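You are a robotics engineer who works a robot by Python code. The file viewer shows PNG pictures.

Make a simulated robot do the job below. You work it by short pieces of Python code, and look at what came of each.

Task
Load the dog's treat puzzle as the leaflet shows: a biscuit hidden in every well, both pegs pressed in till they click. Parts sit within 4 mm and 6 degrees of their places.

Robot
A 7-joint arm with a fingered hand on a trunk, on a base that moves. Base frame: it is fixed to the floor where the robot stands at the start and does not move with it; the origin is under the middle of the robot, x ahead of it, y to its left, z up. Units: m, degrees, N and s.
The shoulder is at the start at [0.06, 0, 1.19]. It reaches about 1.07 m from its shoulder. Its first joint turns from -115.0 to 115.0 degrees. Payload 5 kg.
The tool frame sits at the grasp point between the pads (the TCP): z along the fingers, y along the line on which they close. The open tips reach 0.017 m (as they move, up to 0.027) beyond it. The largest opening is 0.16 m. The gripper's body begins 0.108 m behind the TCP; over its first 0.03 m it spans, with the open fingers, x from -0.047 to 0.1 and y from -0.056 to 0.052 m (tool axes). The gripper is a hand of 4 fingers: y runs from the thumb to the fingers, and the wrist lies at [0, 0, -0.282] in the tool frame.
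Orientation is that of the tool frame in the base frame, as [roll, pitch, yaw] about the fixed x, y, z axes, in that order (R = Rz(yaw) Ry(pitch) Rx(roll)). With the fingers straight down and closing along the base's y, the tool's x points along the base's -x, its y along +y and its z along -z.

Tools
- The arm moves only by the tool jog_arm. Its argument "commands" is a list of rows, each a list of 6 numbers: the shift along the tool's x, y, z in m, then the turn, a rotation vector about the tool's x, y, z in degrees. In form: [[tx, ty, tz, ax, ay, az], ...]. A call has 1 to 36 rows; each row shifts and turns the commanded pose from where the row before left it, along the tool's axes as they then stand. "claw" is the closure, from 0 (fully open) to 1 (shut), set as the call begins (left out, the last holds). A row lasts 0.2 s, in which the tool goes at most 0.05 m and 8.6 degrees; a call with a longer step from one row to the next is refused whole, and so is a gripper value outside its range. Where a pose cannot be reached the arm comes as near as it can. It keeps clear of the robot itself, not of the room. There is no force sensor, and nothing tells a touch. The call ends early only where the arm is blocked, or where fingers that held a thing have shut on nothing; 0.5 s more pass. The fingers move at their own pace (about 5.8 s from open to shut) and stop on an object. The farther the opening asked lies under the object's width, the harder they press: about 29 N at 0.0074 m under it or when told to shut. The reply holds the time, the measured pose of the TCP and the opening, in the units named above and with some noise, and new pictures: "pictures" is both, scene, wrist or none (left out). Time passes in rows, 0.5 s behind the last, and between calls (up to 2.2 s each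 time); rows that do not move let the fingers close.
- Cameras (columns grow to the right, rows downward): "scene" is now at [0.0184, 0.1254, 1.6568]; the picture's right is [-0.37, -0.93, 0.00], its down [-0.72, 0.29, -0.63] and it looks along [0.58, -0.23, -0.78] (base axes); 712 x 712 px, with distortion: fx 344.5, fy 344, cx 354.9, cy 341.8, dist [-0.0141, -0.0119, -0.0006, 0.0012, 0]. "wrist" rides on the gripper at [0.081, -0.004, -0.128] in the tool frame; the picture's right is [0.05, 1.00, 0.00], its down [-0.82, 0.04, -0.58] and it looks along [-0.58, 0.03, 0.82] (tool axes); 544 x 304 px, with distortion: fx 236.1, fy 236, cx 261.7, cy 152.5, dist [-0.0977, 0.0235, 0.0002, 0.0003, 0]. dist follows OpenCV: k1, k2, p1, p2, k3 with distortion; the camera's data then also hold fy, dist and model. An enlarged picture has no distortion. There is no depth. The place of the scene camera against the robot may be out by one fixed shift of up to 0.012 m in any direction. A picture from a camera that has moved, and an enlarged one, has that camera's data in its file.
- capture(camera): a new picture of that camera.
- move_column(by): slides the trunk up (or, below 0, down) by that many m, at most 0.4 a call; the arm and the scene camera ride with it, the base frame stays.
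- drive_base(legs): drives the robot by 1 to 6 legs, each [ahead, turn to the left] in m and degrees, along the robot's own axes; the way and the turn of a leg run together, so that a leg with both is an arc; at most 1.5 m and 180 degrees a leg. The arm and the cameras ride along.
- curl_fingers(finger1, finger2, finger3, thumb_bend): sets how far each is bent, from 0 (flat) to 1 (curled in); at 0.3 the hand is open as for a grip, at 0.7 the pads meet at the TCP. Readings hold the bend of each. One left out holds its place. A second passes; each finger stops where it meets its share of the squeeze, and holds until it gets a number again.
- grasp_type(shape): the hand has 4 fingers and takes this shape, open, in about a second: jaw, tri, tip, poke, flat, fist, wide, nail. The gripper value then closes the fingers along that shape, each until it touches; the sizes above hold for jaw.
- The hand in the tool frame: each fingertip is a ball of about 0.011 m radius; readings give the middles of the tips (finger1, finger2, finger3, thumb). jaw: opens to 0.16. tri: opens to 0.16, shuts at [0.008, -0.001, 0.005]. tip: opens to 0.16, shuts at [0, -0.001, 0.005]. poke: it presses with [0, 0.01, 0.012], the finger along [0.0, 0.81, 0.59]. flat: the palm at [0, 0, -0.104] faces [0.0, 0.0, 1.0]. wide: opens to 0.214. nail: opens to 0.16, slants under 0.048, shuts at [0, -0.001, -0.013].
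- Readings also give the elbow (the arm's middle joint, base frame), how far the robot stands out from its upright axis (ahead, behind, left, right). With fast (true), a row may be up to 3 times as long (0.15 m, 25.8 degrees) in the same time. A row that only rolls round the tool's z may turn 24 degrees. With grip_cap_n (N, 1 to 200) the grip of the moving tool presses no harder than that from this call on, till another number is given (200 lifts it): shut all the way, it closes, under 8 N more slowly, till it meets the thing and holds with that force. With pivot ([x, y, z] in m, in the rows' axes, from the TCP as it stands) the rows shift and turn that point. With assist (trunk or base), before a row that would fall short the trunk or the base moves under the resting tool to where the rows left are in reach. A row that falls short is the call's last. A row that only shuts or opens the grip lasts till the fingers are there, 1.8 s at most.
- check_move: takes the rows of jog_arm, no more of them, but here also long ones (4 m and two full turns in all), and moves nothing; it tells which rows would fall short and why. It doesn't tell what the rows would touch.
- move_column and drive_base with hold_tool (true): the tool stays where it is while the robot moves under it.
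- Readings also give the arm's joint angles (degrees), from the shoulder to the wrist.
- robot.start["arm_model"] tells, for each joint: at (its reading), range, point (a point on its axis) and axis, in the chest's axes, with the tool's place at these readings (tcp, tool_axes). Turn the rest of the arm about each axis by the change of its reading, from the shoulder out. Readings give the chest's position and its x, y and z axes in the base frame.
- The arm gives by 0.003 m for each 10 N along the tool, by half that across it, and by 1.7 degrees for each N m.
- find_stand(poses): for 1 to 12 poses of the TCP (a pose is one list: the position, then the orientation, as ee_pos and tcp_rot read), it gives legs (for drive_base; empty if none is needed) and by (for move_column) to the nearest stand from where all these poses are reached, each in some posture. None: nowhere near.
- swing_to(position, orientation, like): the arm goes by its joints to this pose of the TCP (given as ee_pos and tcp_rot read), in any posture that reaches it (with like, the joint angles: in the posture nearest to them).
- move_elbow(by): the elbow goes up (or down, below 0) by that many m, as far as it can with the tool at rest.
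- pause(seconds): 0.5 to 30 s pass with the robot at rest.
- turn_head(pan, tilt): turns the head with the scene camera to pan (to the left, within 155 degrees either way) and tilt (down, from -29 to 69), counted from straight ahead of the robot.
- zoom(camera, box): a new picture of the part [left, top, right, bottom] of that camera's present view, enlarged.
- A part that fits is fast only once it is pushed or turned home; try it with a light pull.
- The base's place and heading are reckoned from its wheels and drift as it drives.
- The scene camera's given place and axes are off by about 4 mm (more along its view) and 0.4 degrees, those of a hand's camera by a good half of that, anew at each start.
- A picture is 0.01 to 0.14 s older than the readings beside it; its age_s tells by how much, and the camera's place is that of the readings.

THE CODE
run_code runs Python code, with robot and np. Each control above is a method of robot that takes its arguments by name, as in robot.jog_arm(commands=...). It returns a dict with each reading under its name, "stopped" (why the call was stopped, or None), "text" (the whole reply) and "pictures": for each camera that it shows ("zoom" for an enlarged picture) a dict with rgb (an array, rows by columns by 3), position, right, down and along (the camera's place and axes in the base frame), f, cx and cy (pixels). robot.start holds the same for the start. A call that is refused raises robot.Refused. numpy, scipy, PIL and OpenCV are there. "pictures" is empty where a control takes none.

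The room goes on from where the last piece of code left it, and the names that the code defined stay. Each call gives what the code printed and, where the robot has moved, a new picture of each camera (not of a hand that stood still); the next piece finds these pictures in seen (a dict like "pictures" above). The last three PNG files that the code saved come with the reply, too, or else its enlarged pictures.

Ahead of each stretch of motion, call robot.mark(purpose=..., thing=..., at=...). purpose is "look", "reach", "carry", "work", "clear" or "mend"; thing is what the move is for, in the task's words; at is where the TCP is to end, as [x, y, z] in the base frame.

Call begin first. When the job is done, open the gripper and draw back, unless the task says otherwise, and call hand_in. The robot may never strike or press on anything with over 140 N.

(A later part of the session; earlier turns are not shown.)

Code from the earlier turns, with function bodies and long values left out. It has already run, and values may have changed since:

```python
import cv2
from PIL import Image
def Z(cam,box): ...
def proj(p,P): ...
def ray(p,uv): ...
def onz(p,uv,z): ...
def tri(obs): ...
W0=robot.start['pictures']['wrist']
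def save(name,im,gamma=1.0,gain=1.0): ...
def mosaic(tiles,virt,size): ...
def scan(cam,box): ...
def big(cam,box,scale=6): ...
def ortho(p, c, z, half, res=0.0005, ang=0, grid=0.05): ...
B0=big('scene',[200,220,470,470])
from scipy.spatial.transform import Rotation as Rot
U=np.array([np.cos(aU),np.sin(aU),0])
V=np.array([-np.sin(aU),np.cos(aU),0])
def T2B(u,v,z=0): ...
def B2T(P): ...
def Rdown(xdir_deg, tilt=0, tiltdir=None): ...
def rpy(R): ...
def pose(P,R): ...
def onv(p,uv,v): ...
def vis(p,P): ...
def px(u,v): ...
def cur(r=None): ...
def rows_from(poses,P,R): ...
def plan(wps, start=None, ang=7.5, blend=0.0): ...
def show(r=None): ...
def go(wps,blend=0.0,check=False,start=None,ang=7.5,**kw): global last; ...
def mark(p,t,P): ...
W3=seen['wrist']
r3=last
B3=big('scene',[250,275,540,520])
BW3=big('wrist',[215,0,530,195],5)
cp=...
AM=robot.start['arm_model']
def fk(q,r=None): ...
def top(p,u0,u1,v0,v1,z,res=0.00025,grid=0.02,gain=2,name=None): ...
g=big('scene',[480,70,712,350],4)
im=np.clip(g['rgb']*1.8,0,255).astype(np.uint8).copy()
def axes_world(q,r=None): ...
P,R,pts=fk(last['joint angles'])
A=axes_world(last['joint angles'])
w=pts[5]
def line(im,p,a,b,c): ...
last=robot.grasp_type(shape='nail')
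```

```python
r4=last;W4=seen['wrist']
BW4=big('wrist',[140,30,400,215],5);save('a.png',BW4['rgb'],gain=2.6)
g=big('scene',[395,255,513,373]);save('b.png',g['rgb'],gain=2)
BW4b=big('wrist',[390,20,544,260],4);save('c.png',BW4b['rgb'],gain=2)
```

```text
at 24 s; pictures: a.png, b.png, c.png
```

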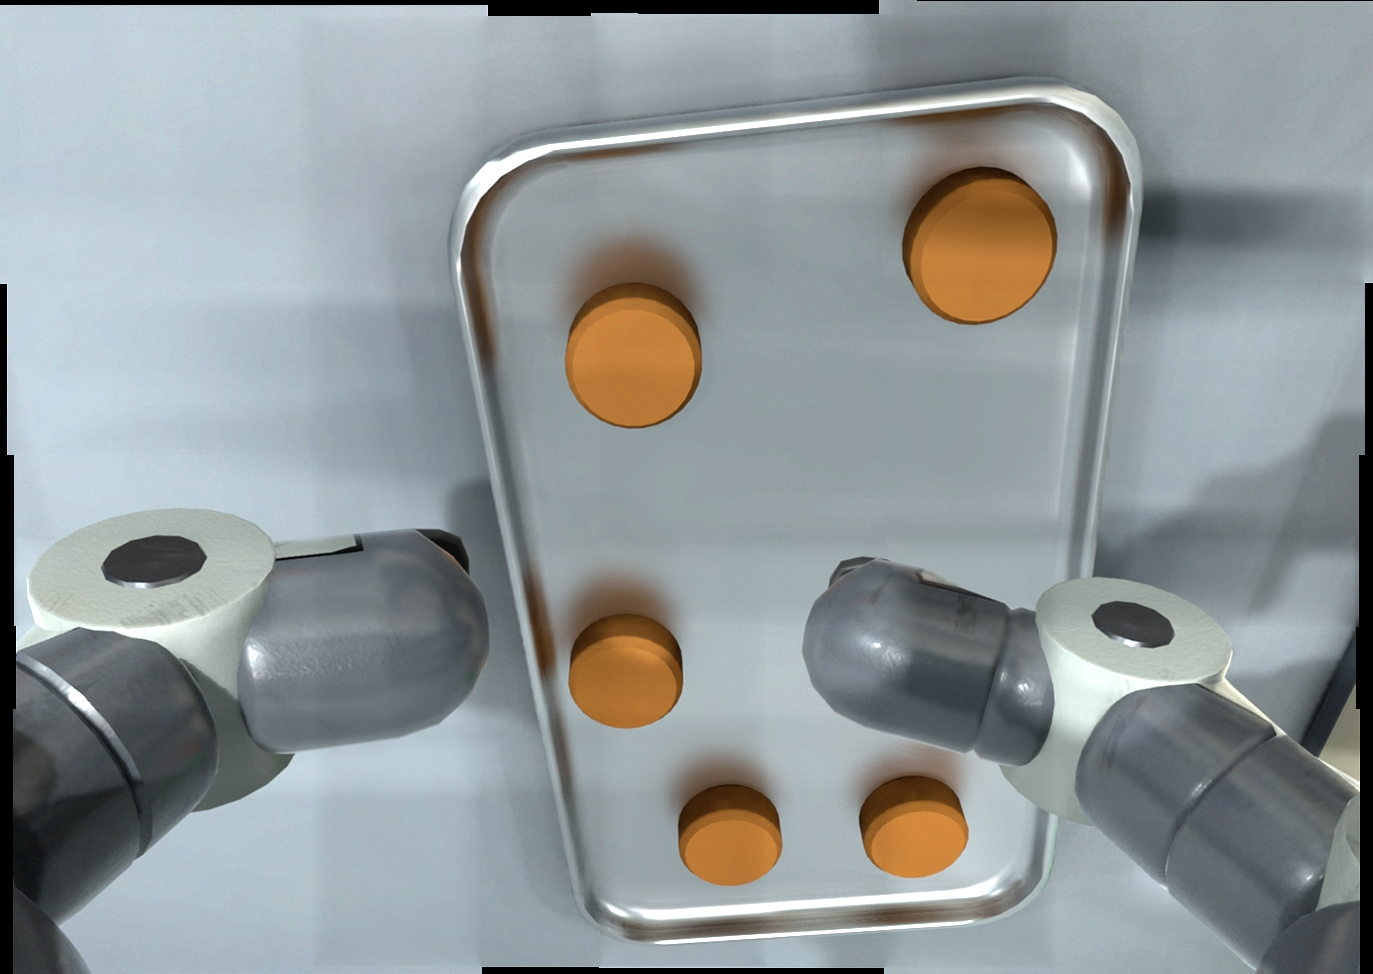

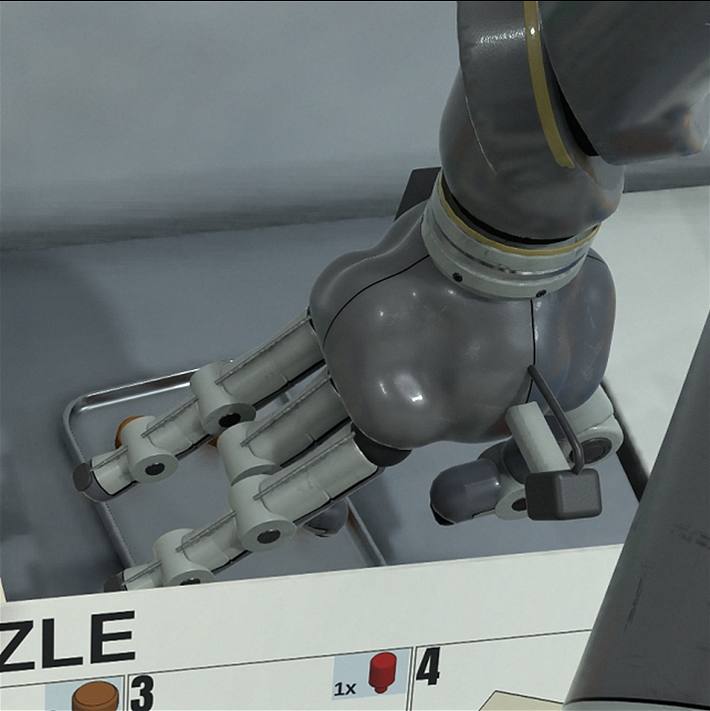

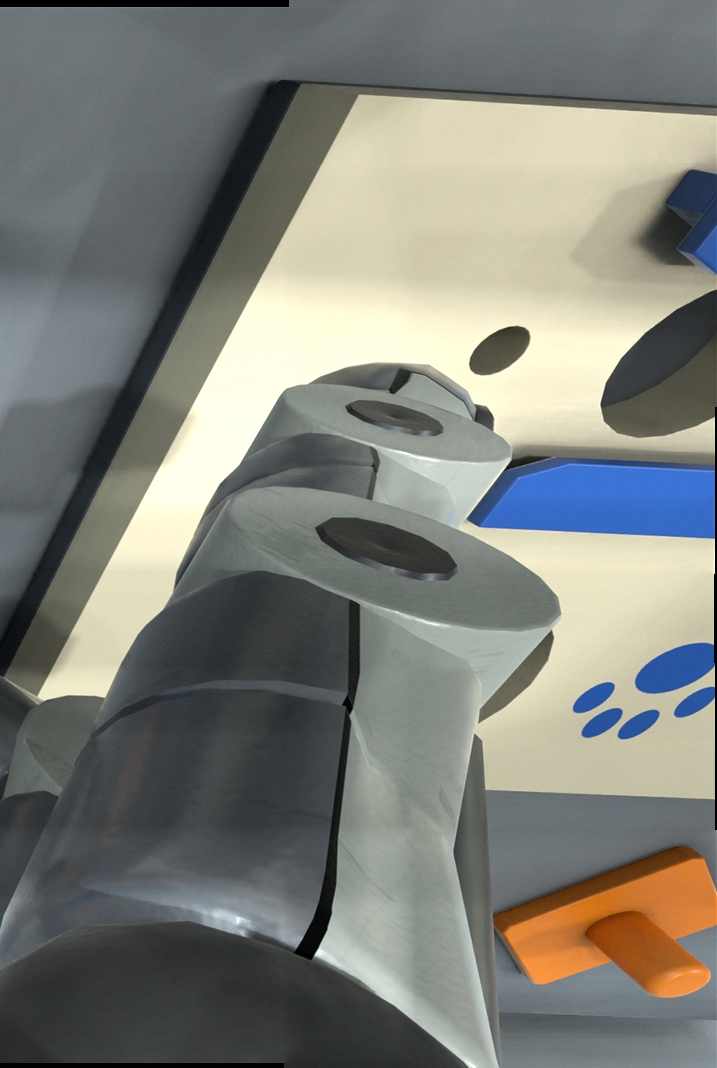

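```python
def intool(p,r):
    P,R=cur(r);q=dict(p)
    q['position']=R.T@(p['position']-P)
    for k in('right','down','along'):q[k]=R.T@p[k]
    return q
def onx(p,uv,x):
    D=ray(p,uv);t=(x-p['position'][0])/D[:,0];return p['position']+t[:,None]*D
t4=intool(BW4,r4);print(t4['position'],t4['along'],fk(r4['joint angles'])[0]-r4['ee_pos'])
print('tips proj',proj(t4,r4['fingertips']))
print('thumb joint',onx(t4,[154,560],0.0145),'finger joint',onx(t4,[1133,624],0.0125))
for x in (0.003,0.005,0.007,0.009): print(x,'thumb nail',onx(t4,[[440,530],[460,540],[468,560]],x)[:,1:].ravel(),'finger nail',onx(t4,[[862,558],[842,561],[830,578]],x)[:,1:].ravel())
bis={}
for k,a,b in (('b4',[435.5,607.5],[633,368]),('b5',[581,559],[987,258]),('b3',[425,751],[625.5,687]),('b2',[471.5,836],[730.5,851]),('b1',[562.5,828],[918,843])):
    X,res=tri([(BW3,a),(BW4,b)]);bis[k]=B2T(X);print(k,B2T(X),res)
print('hR',B2T(onz(BW4b,[[500,351],[358,94]],0.8175)))
g1=big('wrist',[160,120,250,175]);g2=big('wrist',[280,125,370,180])
ims=[]
for g,i,rr in((g1,3,0.013),(g2,1,0.011)):
    t=intool(g,r4);im=cv2.resize(np.clip(g['rgb']*2.6,0,255).astype(np.uint8),None,fx=2,fy=2,interpolation=cv2.INTER_CUBIC)
    c=np.array(r4['fingertips'][i]);d=c-t['position'];d/=np.linalg.norm(d);e1=np.cross(d,[0,1,0]);e1/=np.linalg.norm(e1);e2=np.cross(d,e1)
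    for a in np.linspace(0,6.28,40):
        cv2.circle(im,tuple((2*proj(t,c+rr*(np.cos(a)*e1+np.sin(a)*e2))[0]).astype(int)),1,(255,0,0),-1)
    ims.append(im[:640,:1080])
save('a.png',np.vstack(ims))
```

```text
[ 0.0822 -0.0031 -0.1292] [-0.5761  0.0296  0.8168] [-0.0013 -0.0012  0.0006]
tips proj [[1752.6757  474.0633]
 [ 867.8613  661.6181]
 [1499.8481  860.479 ]
 [ 354.6333  644.9018]]
thumb joint [[ 0.0145 -0.0518 -0.0206]] finger joint [[ 0.0125  0.0547 -0.0215]]
0.003 thumb nail [-0.0259  0.0087 -0.0229  0.0063 -0.0213  0.0013] finger nail [0.0305 0.0064 0.0277 0.0054 0.0255 0.0009]
0.005 thumb nail [-0.0253  0.0052 -0.0224  0.0029 -0.0208 -0.002 ] finger nail [ 0.0297  0.003   0.0269  0.002   0.0248 -0.0024]
0.007 thumb nail [-0.0247  0.0017 -0.0219 -0.0006 -0.0203 -0.0053] finger nail [ 0.0288 -0.0005  0.0261 -0.0014  0.024  -0.0057]
0.009 thumb nail [-0.0241 -0.0018 -0.0214 -0.004  -0.0199 -0.0086] finger nail [ 0.028  -0.0039  0.0253 -0.0048  0.0233 -0.009 ]
b4 [0.5603 0.3525 0.8111] [0.0001 0.0001]
b5 [0.504  0.3259 0.8231] [0.0002 0.0002]
b3 [0.5587 0.424  0.8127] [0.0002 0.0002]
b2 [0.5313 0.473  0.8118] [0.0002 0.0002]
b1 [0.4867 0.4684 0.8115] [0.0005 0.0005]
hR [[0.3325 0.3348 0.8175]
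 [0.3933 0.2877 0.8175]]
at 24 s; pictures: a.png
```

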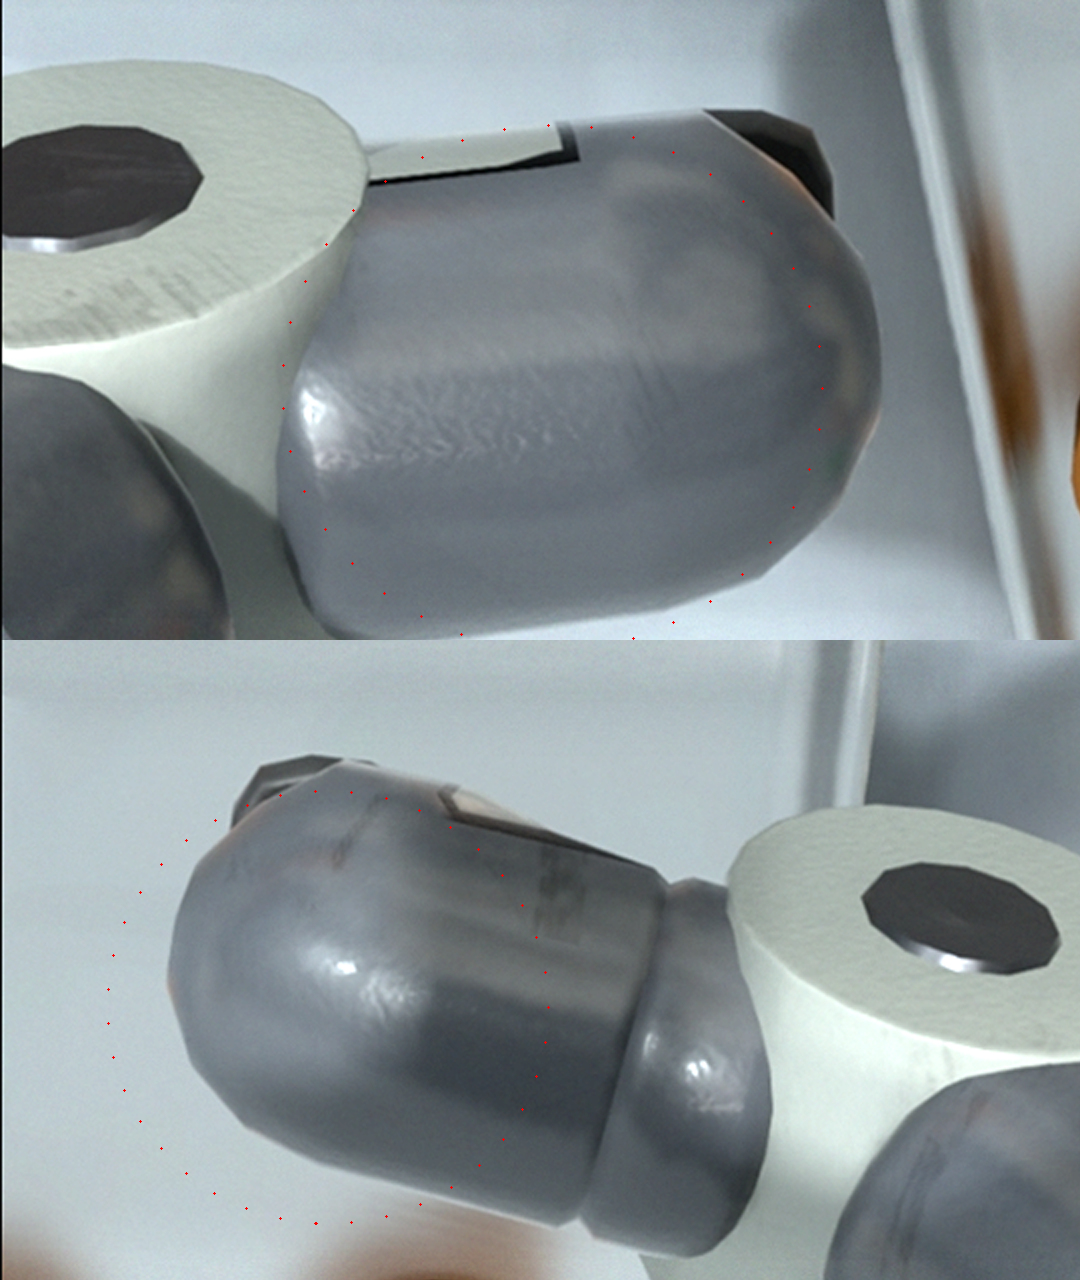

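```python
def camR(p):
    M=np.stack([p['right'],p['down'],p['along']],1);u_,s_,vt=np.linalg.svd(M);return u_@vt
samples=[(W0,robot.start),(W3,r3),(W4,r4)]
Rm=Rot.from_matrix([cur(r)[1].T@camR(w) for w,r in samples]).mean().as_matrix()
cm=np.array([0.0813,-0.0043,-0.1284])
def toolpose(w):
    R=camR(w)@Rm.T;return w['position']-R@cm,R
CAL=dict(w=np.array([-0.0005,-0.0017,-0.0017,0,0,0.]),s=np.zeros(6))
def cw(p,cal=None):
    cal=CAL['w'] if cal is None else cal
    P,R=toolpose(p);q=dict(p);Rc=R@Rot.from_rotvec(cal[3:]).as_matrix()@Rm
    q['position']=P+R@(cm+cal[:3]);q['right'],q['down'],q['along']=Rc.T;return q
def ct(p,cal=None):
    cal=CAL['w'] if cal is None else cal
    q=dict(p);Rc=Rot.from_rotvec(cal[3:]).as_matrix()@Rm
    q['position']=cm+cal[:3];q['right'],q['down'],q['along']=Rc.T;return q
def cs(p,cal=None):
    cal=CAL['s'] if cal is None else cal
    q=dict(p);Rc=Rot.from_rotvec(cal[3:]).as_matrix()@camR(p)
    q['position']=p['position']+cal[:3];q['right'],q['down'],q['along']=Rc.T;return q
def now():
    return toolpose(robot.capture(camera='wrist')['pictures']['wrist'])
from scipy.optimize import least_squares
OBS=[];FIX=[]
def addobs(kind,p,d):
    q={k:v for k,v in p.items() if k!='rgb'}
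    for k,uv in d.items(): OBS.append((kind,q,k,np.array(uv,float)))
addobs('s',B3,{k:v[0] for k,v in cp.items() if k!='tableFR'});addobs('w',BW3,{k:v[1] for k,v in cp.items() if k!='tableFR'})
addobs('w',BW3,{'b4':[435.5,607.5],'b5':[581,559]})
addobs('w',BW4,{'b4':[633,368],'b5':[987,258],'b3':[625.5,687],'b2':[730.5,851],'b1':[918,843]})
for g,i in ((g1,3),(g2,1)):
    FIX.append(({k:v for k,v in g.items() if k!='rgb'},np.array(r4['fingertips'][i]),proj(intool(g,r4),r4['fingertips'][i])[0]+[30,-15]))
PT={}
def ba(verbose=True):
    cnt={}
    for o in OBS: cnt[o[2]]=cnt.get(o[2],0)+1
    names=[k for k in cnt if cnt[k]>1];ob=[o for o in OBS if o[2] in names]
    X0=[tri([((cw if o[0]=='w' else cs)(o[1]),o[3]) for o in ob if o[2]==k])[0] for k in names]
    def res(x):
        r=[x[:3]/0.0025,x[3:6]/np.radians(0.25),x[6:9]/0.008,x[9:12]/np.radians(0.4)];cache={}
        for kind,p,k,uv in ob:
            if id(p) not in cache: cache[id(p)]=cw(p,x[:6]) if kind=='w' else cs(p,x[6:12])
            c=cache[id(p)];i=names.index(k);X=x[12+3*i:15+3*i];d=np.linalg.norm(X-c['position'])
            r.append((proj(c,X)[0]-uv)/np.hypot(1.2,0.00025*p['f']/d))
        for p,X,uv in FIX: r.append((proj(ct(p,x[:6]),X)[0]-uv)/(0.0004*p['f']/0.14))
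        return np.concatenate(r)
    s=least_squares(res,np.r_[CAL['w'],CAL['s'],np.ravel(X0)],x_scale=0.001,loss='soft_l1',f_scale=2)
    sd=np.sqrt(np.diag(np.linalg.inv(s.jac.T@s.jac)))
    CAL['w']=s.x[:6];CAL['s']=s.x[6:12]
    for i,k in enumerate(names):
        PT[k]=B2T(s.x[12+3*i:15+3*i])
        if verbose: print(k,PT[k],sd[12+3*i:15+3*i])
    print('cal',CAL,'sd',sd[:6],'rms',np.sqrt(np.mean(s.fun**2)),'max',np.abs(s.fun).max())
ba()
print('tool',B2T(now()[0]))
top(cw(BW4),0.46,0.60,0.29,0.45,0.811,res=0.00015,grid=0.01,name='a.png');
```

```text
bdFR [0.3977 0.4647 0.8244] [0.0015 0.0025 0.0029]
hL [0.1239 0.3369 0.8226] [0.0016 0.004  0.0037]
leafTR [0.5944 0.2172 1.0649] [0.0008 0.0013 0.0031]
b1 [0.488  0.4685 0.8135] [0.0015 0.002  0.0024]
b2 [0.5325 0.4734 0.8135] [0.0019 0.0019 0.0027]
b3 [0.5599 0.4248 0.8139] [0.0019 0.0016 0.0031]
b4 [0.5618 0.3519 0.8151] [0.0015 0.0014 0.0047]
b5 [0.5051 0.3266 0.824 ] [0.0007 0.0033 0.0077]
cal {'w': array([-0.0006, -0.0018, -0.0013, -0.0016, -0.0001, -0.0002]), 's': array([ 0.0025,  0.0005,  0.0002, -0.0051,  0.0008,  0.0023])} sd [0.0007 0.0003 0.001  0.0017 0.0018 0.0031] rms 0.23136917697857845 max 0.7305445334857302
tool [0.5585 0.3512 0.8884]
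at 24 s; pictures: a.png
```

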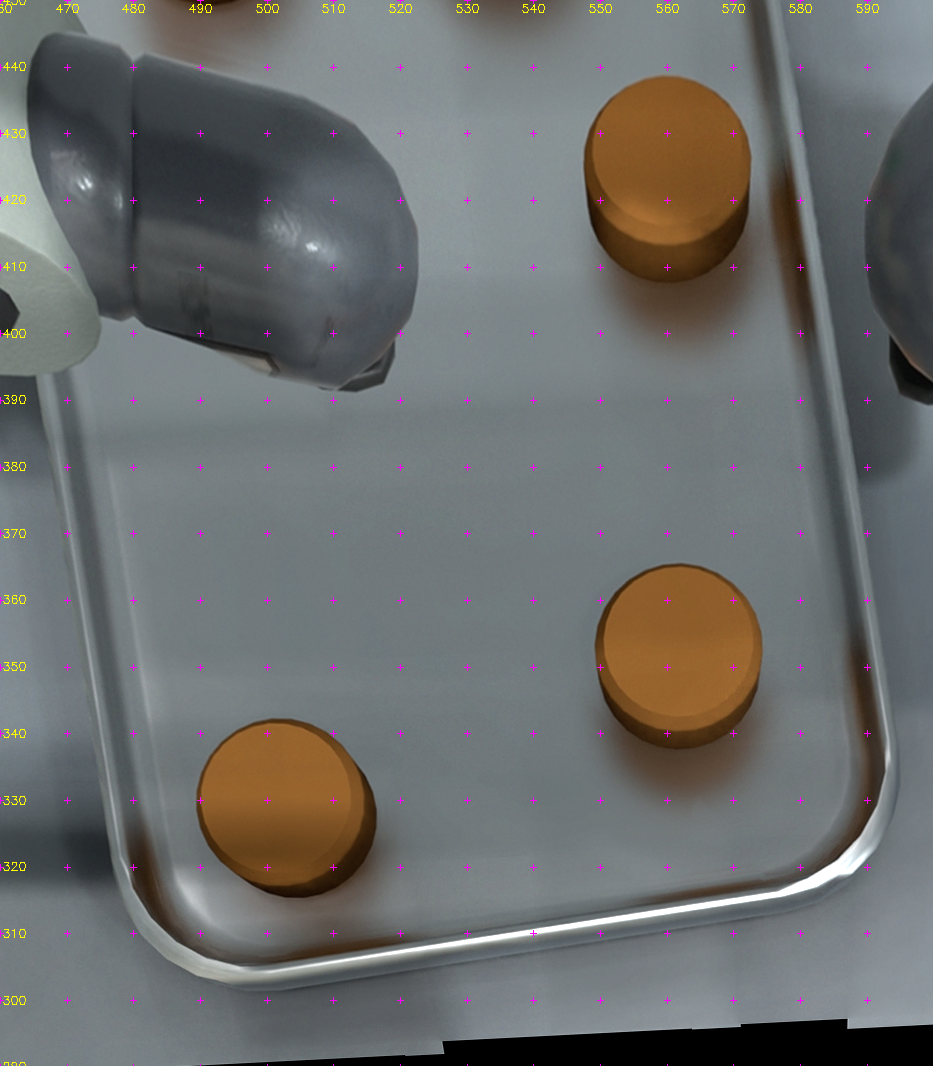

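```python
ims=[]
for z in (0.804,0.809,0.814):
    a=top(cw(BW3),0.44,0.60,0.42,0.53,z,res=0.0002,grid=0.01,gain=2.2);b=top(cw(BW4),0.44,0.60,0.42,0.53,z,res=0.0002,grid=0.01,gain=2.2)
    ims.append(np.hstack([a,b]))
save('a.png',np.vstack(ims))
```

```text
at 24 s; pictures: a.png
```

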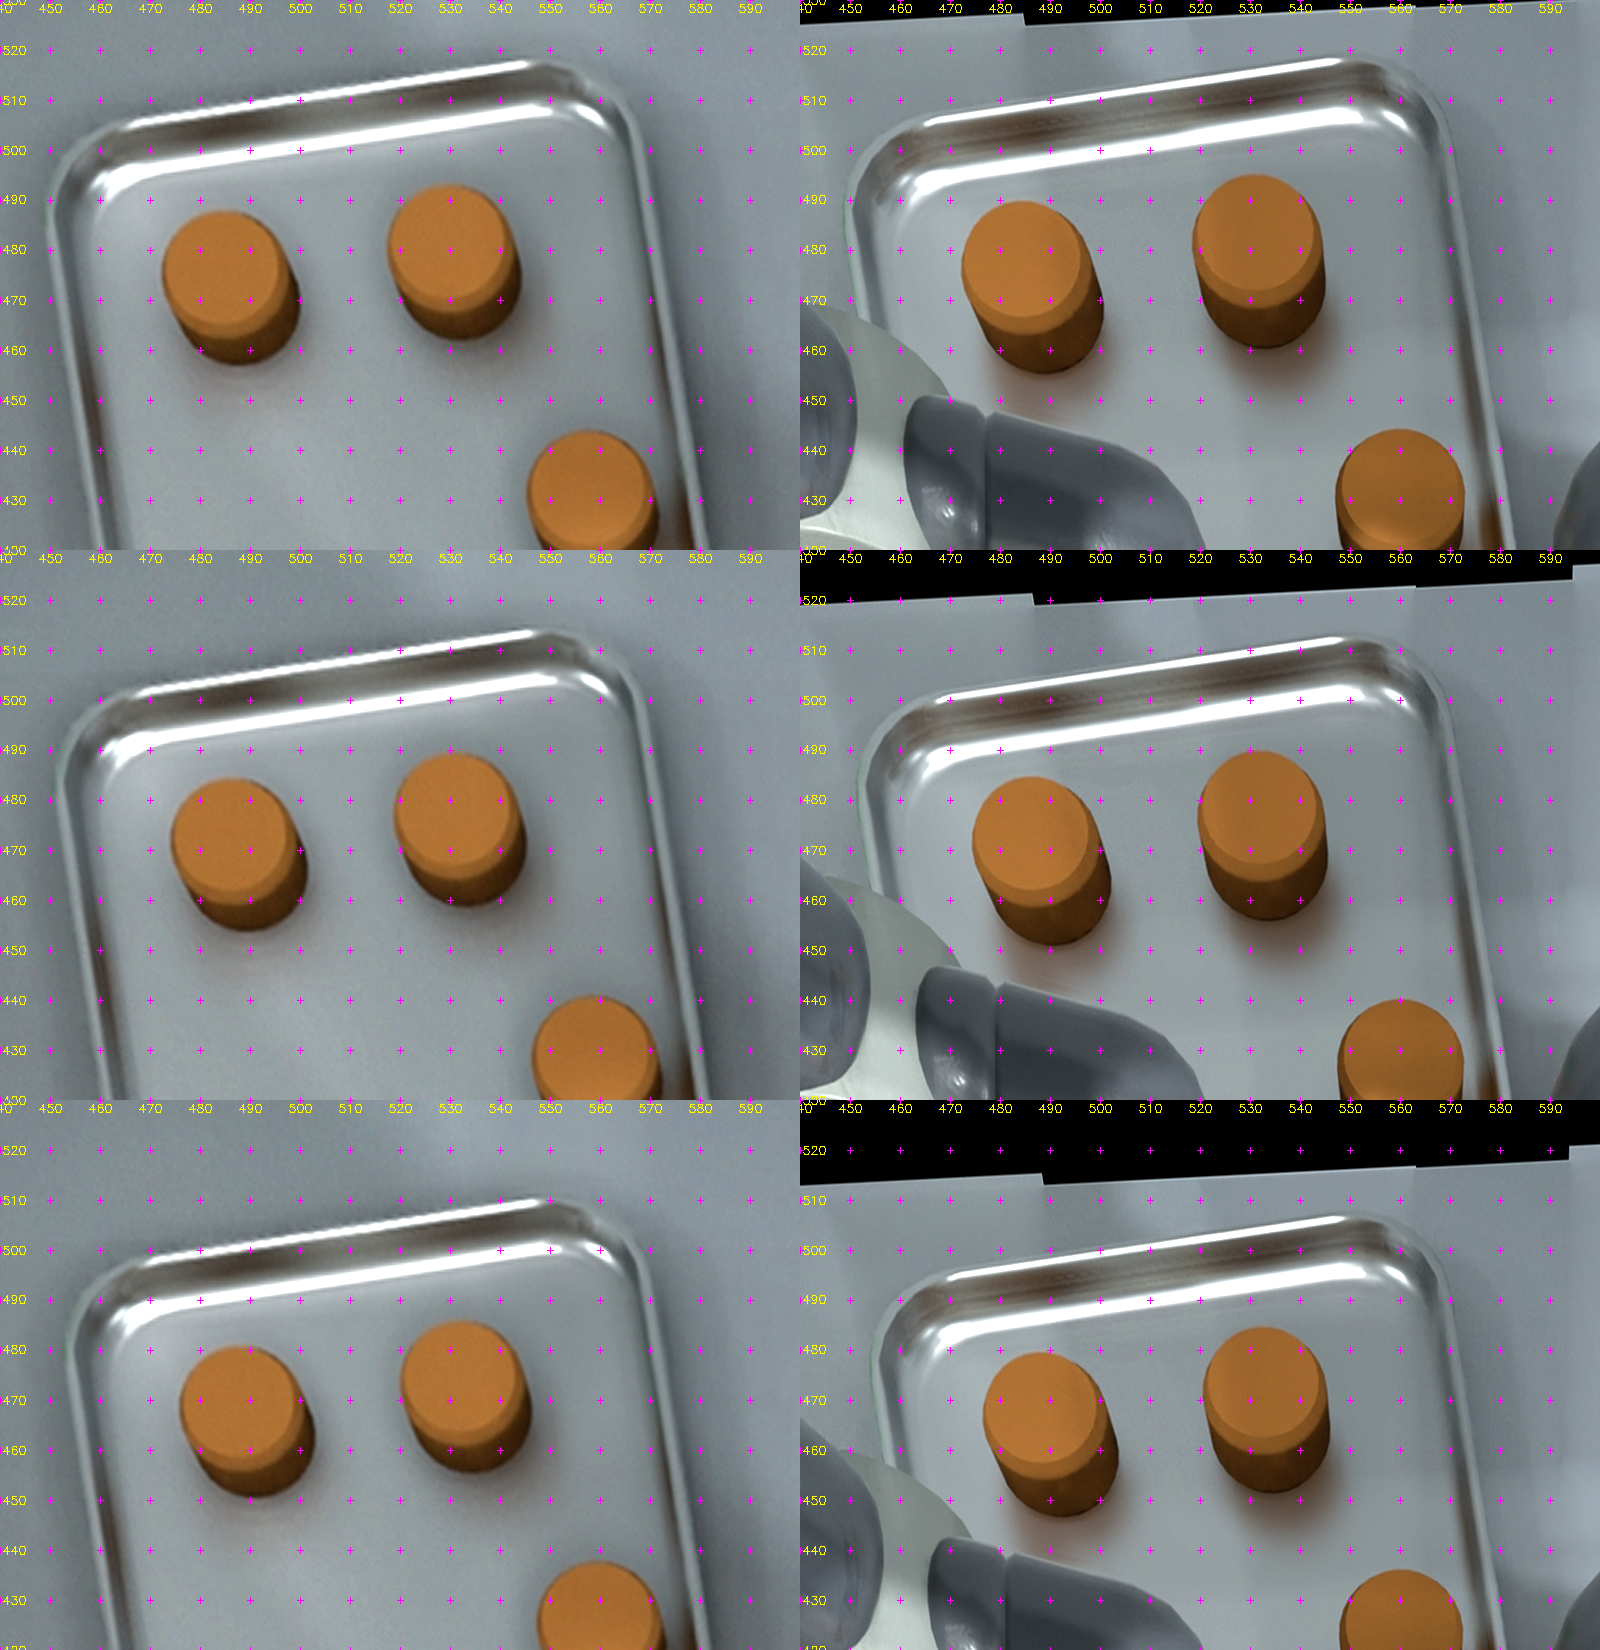

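```python
def G(wps,**kw): return go(wps,start=now(),**kw)
G([(T2B(0.5608,0.3525,0.827),Rdown(-90),0.015)])
r5=last;P,R=now();print(B2T(P),np.degrees(Rot.from_matrix(Rdown(-90).T@R).as_rotvec()),last['fingertips'])
BW5=big('wrist',[150,60,420,260],5);save('a.png',BW5['rgb'],gain=2.4)
```

```text
t 25.7 stop None uvz [0.5615 0.3518 0.8263] rot [-179.9, 0.0, -142.3] open 0.0379 q [26.4, 43.3, 6.0, 111.0, -17.5, 30.2, -113.7] chest z 1.1893
[0.5613 0.3527 0.8265] [0.1488 0.03   0.1388] [[0.0296, 0.1218, -0.0122], [-0.0005, 0.0289, -0.0125], [-0.0298, 0.122, -0.0123], [0.0, -0.0329, -0.0143]]
at 26 s; pictures: scene, wrist, a.png
```

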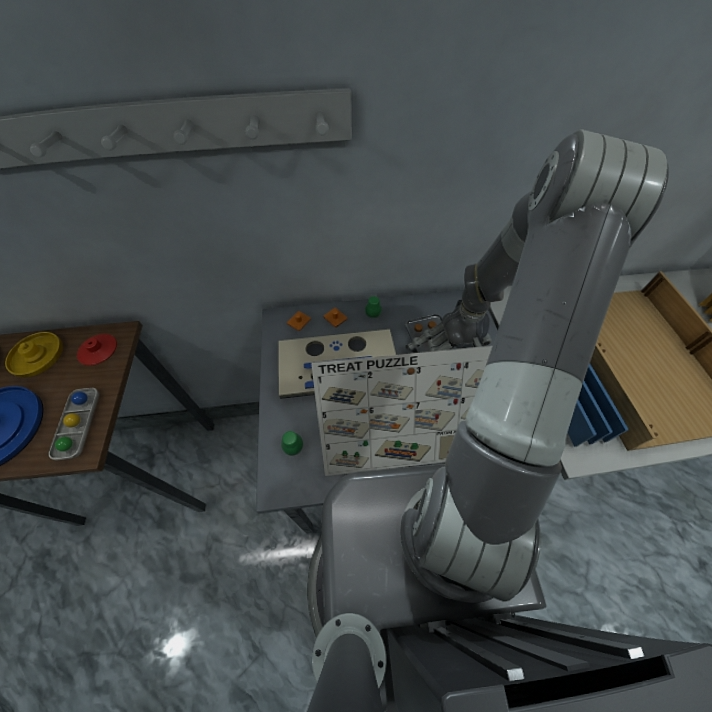

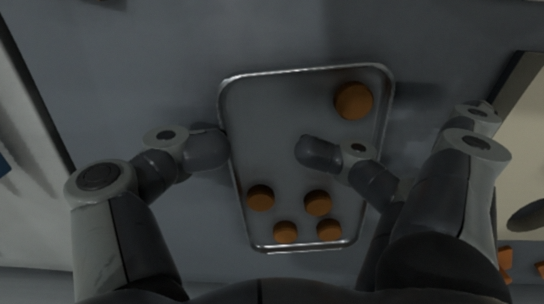

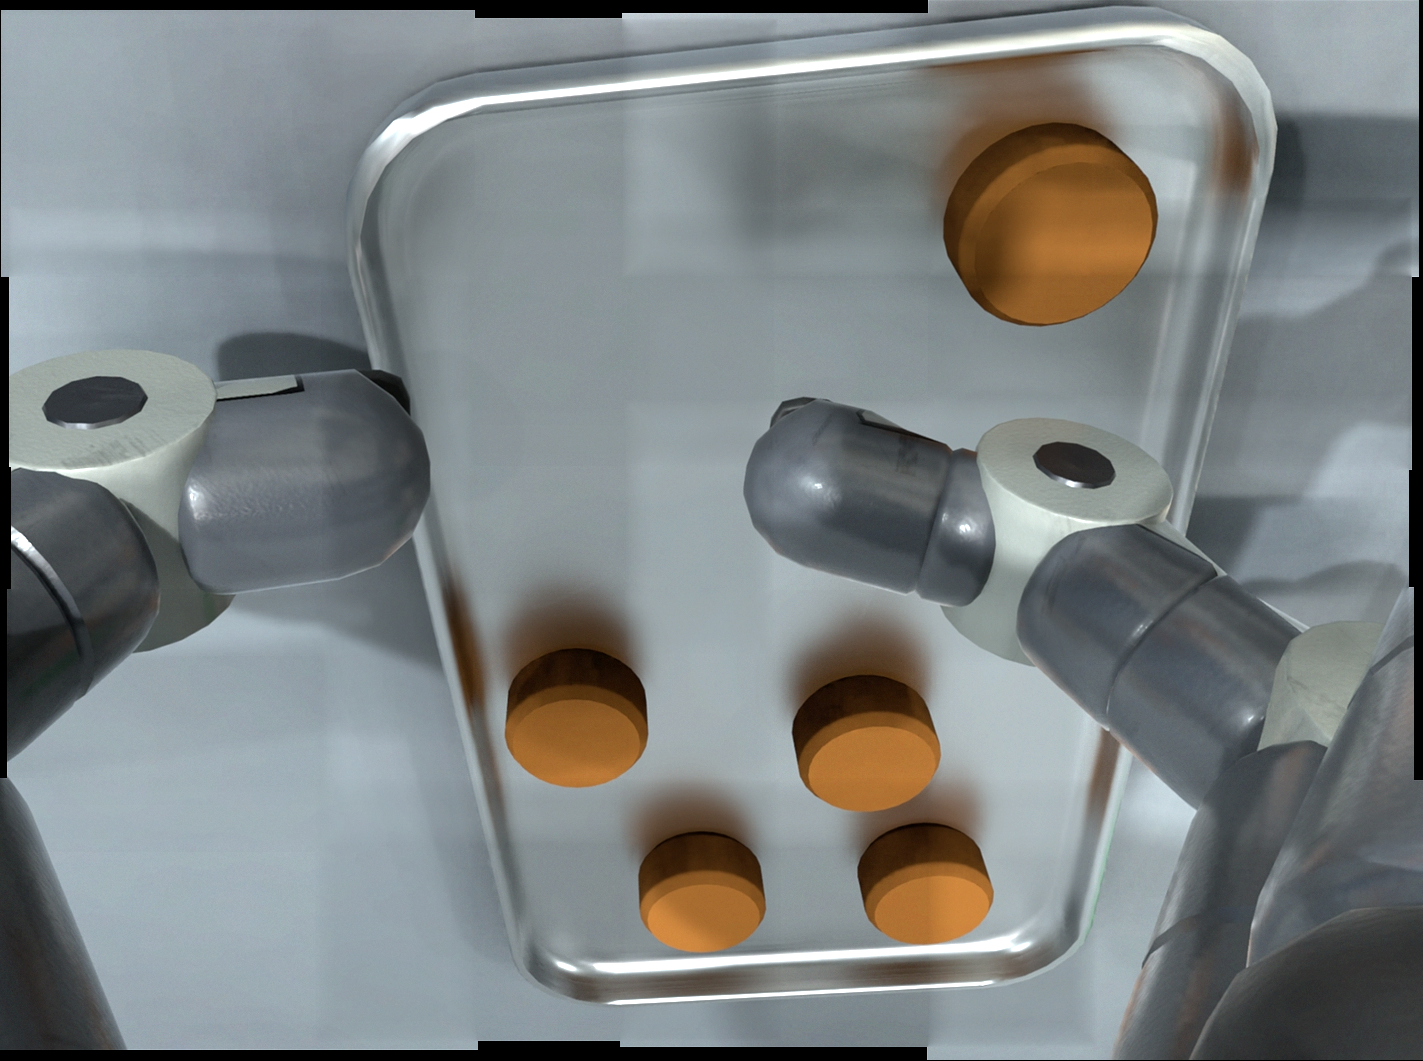

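```python
addobs('w',BW5,{'b5':[1062,243],'b3':[577,744],'b2':[703,918],'b1':[931,910]})
ba()
print(B2T(onz(cw(BW5),[871,768],PT['b3'][2])))
top(cw(BW5),0.44,0.61,0.29,0.52,PT['b3'][2],res=0.0002,grid=0.01,name='a.png');
B5=big('scene',[250,275,540,520],4);save('b.png',B5['rgb'],gain=1.8)
print(B2T(onz(B3,[[374,530]],1.062)))
```

```text
bdFR [0.3994 0.4615 0.8272] [0.0012 0.0017 0.0022]
hL [0.1273 0.3338 0.8239] [0.0016 0.0033 0.0032]
leafTR [0.5952 0.2162 1.0672] [0.0008 0.0012 0.0028]
b1 [0.4894 0.4655 0.8168] [0.001  0.0012 0.0014]
b2 [0.5333 0.47   0.8175] [0.0011 0.0011 0.0014]
b3 [0.5603 0.4215 0.8187] [0.0011 0.001  0.0016]
b4 [0.562  0.3526 0.8135] [0.0015 0.0014 0.0046]
b5 [0.5034 0.329  0.8162] [0.0006 0.0016 0.003 ]
cal {'w': array([-0.0004, -0.0019, -0.0013,  0.0012, -0.001 , -0.0046]), 's': array([ 0.0036, -0.0009, -0.0012, -0.0083, -0.0005,  0.0053])} sd [0.0007 0.0003 0.001  0.0015 0.0014 0.0033] rms 0.6003040242410348 max 1.6555535062250846
[[0.5098 0.4247 0.8187]]
[[0.1675 0.2319 1.062 ]]
at 26 s; pictures: a.png, b.png
```

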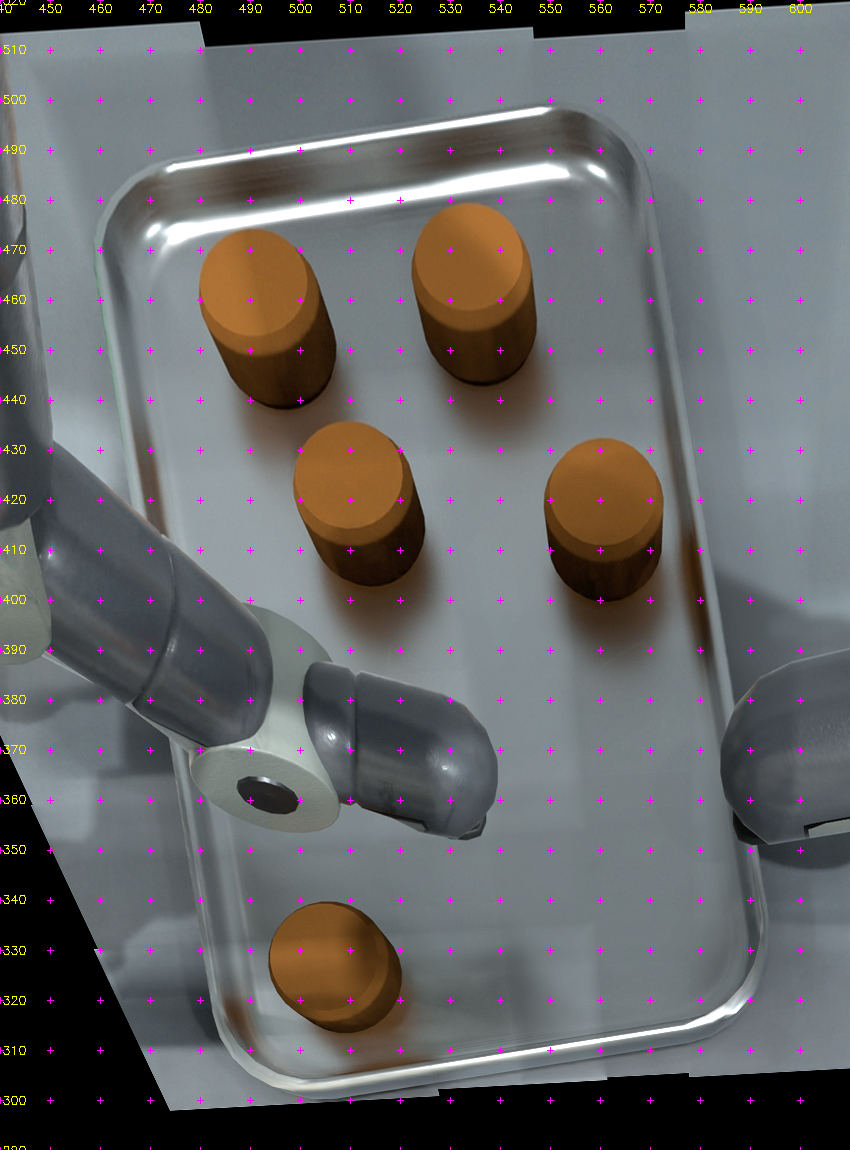

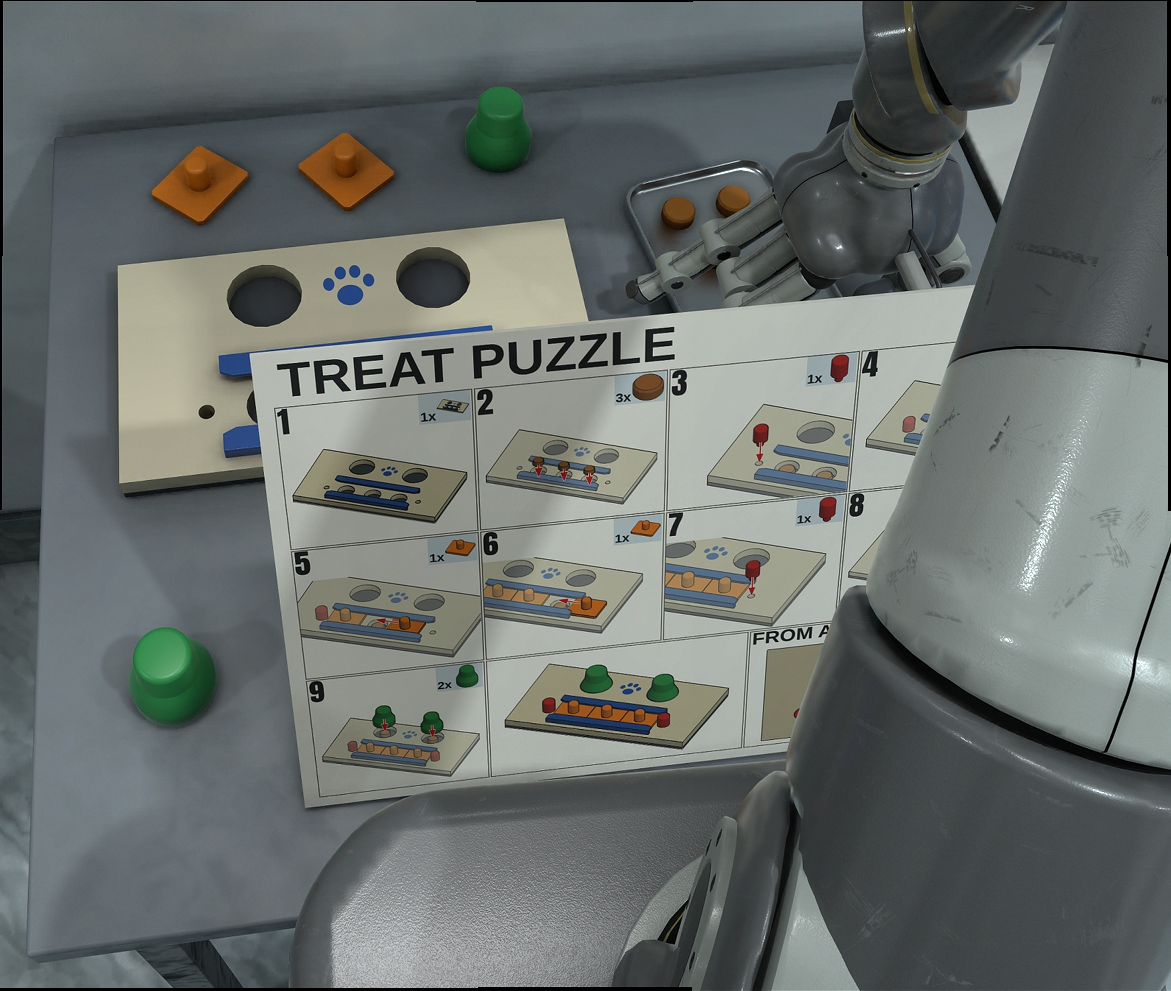

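```python
GROUPS={'bisc':['b1','b2','b3','b4','b5','b4n'],'board':['bdFR','bdNR','bdFL','bdNL','hL','hR','w1','w2','w3','W1','W2','paw']}
VN={}
def vkey(p): return tuple(np.round(p['position'],4))
def cwv(p,cal=None,n=None):
    q=cw(p,cal);n=VN.get(vkey(p),np.zeros(6)) if n is None else n
    P,_=toolpose(p);Rn=Rot.from_rotvec(n[3:]).as_matrix()
    q['position']=P+n[:3]+Rn@(q['position']-P)
    for k in('right','down','along'):q[k]=Rn@q[k]
    return q
def ba(verbose=True,sp=0.0006,sr=0.12,sf=1e-6):
    cnt={}
    for o in OBS: cnt[o[2]]=cnt.get(o[2],0)+1
    grp={k:g for g,l in GROUPS.items() for k in l}
    names=[k for k in cnt if cnt[k]>1 or k in grp];ob=[o for o in OBS if o[2] in names]
    X0=[]
    for k in names:
        oo=[((cw if o[0]=='w' else cs)(o[1]),o[3]) for o in ob if o[2]==k]
        X0.append(tri(oo)[0] if k not in grp else onz(*oo[0],0.82)[0])
    views=sorted({vkey(o[1]) for o in ob if o[0]=='w'});n0=12+3*len(names)
    def res(x):
        r=[x[:3]/0.0025,x[3:6]/np.radians(0.25),x[6:9]/0.008,x[9:12]/np.radians(0.4),x[-1:]/sf];cache={}
        N=x[n0:-1].reshape(-1,6);r+=[N[:,:3].ravel()/sp,N[:,3:].ravel()/np.radians(sr)]
        for g,l in GROUPS.items():
            zz=np.array([x[14+3*names.index(k)] for k in l if k in names])
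            if len(zz): r.append((zz-zz.mean())/0.0002)
        for kind,p,k,uv in ob:
            if id(p) not in cache:
                cache[id(p)]=cwv(p,x[:6],N[views.index(vkey(p))]) if kind=='w' else cs(p,x[6:12])
                if kind=='w': cache[id(p)]['f']=p['f']*(1+x[-1])
            c=cache[id(p)];i=names.index(k);X=x[12+3*i:15+3*i]
            r.append((proj(c,X)[0]-uv)/1.0)
        for p,X,uv in FIX: r.append((proj(ct(p,x[:6]),X)[0]-uv)/(0.0004*p['f']/0.14))
        return np.concatenate(r)
    s=least_squares(res,np.r_[CAL['w'],CAL['s'],np.ravel(X0),np.zeros(6*len(views)),0],x_scale=0.001,loss='soft_l1',f_scale=2,max_nfev=30)
    sd=np.sqrt(np.diag(np.linalg.inv(s.jac.T@s.jac)))
    CAL['w']=s.x[:6];CAL['s']=s.x[6:12]
    for i,k in enumerate(names):
        PT[k]=B2T(s.x[12+3*i:15+3*i])
        if verbose: print(k,PT[k],sd[12+3*i:15+3*i])
    for v,n in zip(views,s.x[n0:-1].reshape(-1,6)):
        VN[v]=n
        if verbose: print(B2T(v),n[:3],np.degrees(n[3:]))
    print('cal',CAL,'sd',sd[:6],'f',s.x[-1],sd[-1],'rms',np.sqrt(np.mean(s.fun**2)),'max',np.abs(s.fun).max())
ba(sf=0.01);ba()
for w,r in samples+[(BW5,r5)]:
    P,R=toolpose(w);Pf,Rf,_=fk(r['joint angles'],r);print(B2T(P),P-cur(r)[0],np.degrees(Rot.from_matrix(R@cur(r)[1].T).as_rotvec()),P-Pf,np.degrees(Rot.from_matrix(R@Rf.T).as_rotvec()))
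```

```text
bdFR [0.3993 0.4629 0.8275] [0.0014 0.0018 0.0023]
hL [0.1285 0.3353 0.8275] [0.0019 0.0028 0.0024]
leafTR [0.5943 0.2171 1.065 ] [0.0009 0.0011 0.0027]
b1 [0.4892 0.4671 0.8161] [0.0011 0.0013 0.0016]
b2 [0.5334 0.4719 0.8161] [0.0012 0.0012 0.0016]
b3 [0.5603 0.4238 0.8162] [0.0011 0.001  0.0016]
b4 [0.5621 0.3518 0.8161] [0.0009 0.0009 0.0016]
b5 [0.5028 0.3293 0.8161] [0.0009 0.0009 0.0016]
[0.6435 0.1415 1.2911] [ 0.     -0.0001  0.0001] [0.0033 0.0055 0.0237]
[0.5625 0.27   1.0169] [0.0005 0.     0.0001] [ 0.0374 -0.0507 -0.0358]
[0.565  0.2714 0.955 ] [-0.0005  0.0001 -0.0001] [-0.0176  0.0594 -0.0055]
cal {'w': array([-0.0004, -0.0016, -0.0013, -0.0012, -0.0007,  0.0014]), 's': array([ 0.0063, -0.001 , -0.0058, -0.0035, -0.0009,  0.0017])} sd [0.0008 0.0005 0.001  0.0027 0.0026 0.0034] f -0.002393711566729191 0.0068910102423704635 rms 0.34541241082717516 max 0.9385449535060388
bdFR [0.3994 0.463  0.8272] [0.0013 0.0017 0.0021]
hL [0.1288 0.3355 0.8271] [0.0015 0.0028 0.0022]
leafTR [0.5943 0.2173 1.0646] [0.0008 0.0011 0.0025]
b1 [0.4893 0.4671 0.8159] [0.0011 0.0013 0.0016]
b2 [0.5334 0.4719 0.816 ] [0.0012 0.0012 0.0016]
b3 [0.5603 0.4239 0.816 ] [0.0011 0.0009 0.0016]
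b4 [0.5621 0.352  0.816 ] [0.0009 0.0008 0.0016]
b5 [0.5029 0.3295 0.8159] [0.0008 0.0009 0.0016]
[0.6435 0.1415 1.2911] [-0.     -0.0001  0.0001] [0.0031 0.0113 0.0272]
[0.5625 0.27   1.0169] [0.0005 0.     0.0001] [ 0.0359 -0.0495 -0.0391]
[0.565  0.2714 0.955 ] [-0.0005  0.0001 -0.0001] [-0.0144  0.0572 -0.0026]
cal {'w': array([-0.0005, -0.0017, -0.0014, -0.0015, -0.0004,  0.0011]), 's': array([ 0.0069, -0.0008, -0.0066, -0.0035, -0.0008,  0.0017])} sd [0.0008 0.0005 0.001  0.0026 0.0025 0.0033] f -5.073302019908181e-11 9.999999949452002e-07 rms 0.3477007901830077 max 0.9968623025063152
[ 0.2566 -0.0443  1.1036] [ 0.0006 -0.001   0.0007] [-0.0153 -0.0423 -0.0698] [0.0012 0.0005 0.0008] [ 0.067  -0.0784  0.1104]
[0.6433 0.2229 1.1627] [-0.0005 -0.0011 -0.0005] [0.0256 0.0095 0.0184] [0.0003 0.0012 0.0003] [ 0.0152 -0.0381  0.1031]
[0.5585 0.3512 0.8884] [-0.0016  0.0004  0.0007] [-0.039   0.0322  0.0513] [-0.0003  0.0017  0.0001] [0.0383 0.0553 0.1048]
[0.5613 0.3527 0.8265] [0.0006 0.0008 0.0002] [-0.0568 -0.0062 -0.0388] [-0.0001  0.0026 -0.0002] [0.0153 0.0875 0.0742]
at 26 s; pictures: none, as the robot has not moved
```

```python
addobs('w',BW5,{'b4n':[871,768]})
b=B2T(onz(cwv(BW5),[871,768],0.816))[0];print(b)
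def tcp_for(uvz,R,off=(0,-0.001,0)): return T2B(*uvz)-R@np.array(off)
R1=Rdown(-130)
mark('reach','first biscuit',tcp_for([b[0],b[1],0.814],R1))
G([(tcp_for([0.53,0.398,0.838],Rdown(-115)),Rdown(-115),0.015),(tcp_for([b[0],b[1],0.83],R1),R1,0.012)],blend=0.02)
r6=last;print(B2T(now()[0]))
BW6=big('wrist',[130,40,440,260],5);save('a.png',BW6['rgb'],gain=2.4)
```

```text
[0.5087 0.4275 0.816 ]
t 27.8 stop None uvz [0.5077 0.4287 0.8312] rot [179.9, -0.2, 178.0] open 0.0379 q [11.2, 47.1, -2.5, 100.5, -6.0, 37.8, -78.9] chest z 1.1893
[0.5077 0.4287 0.8301]
at 28 s; pictures: scene, wrist, a.png
```

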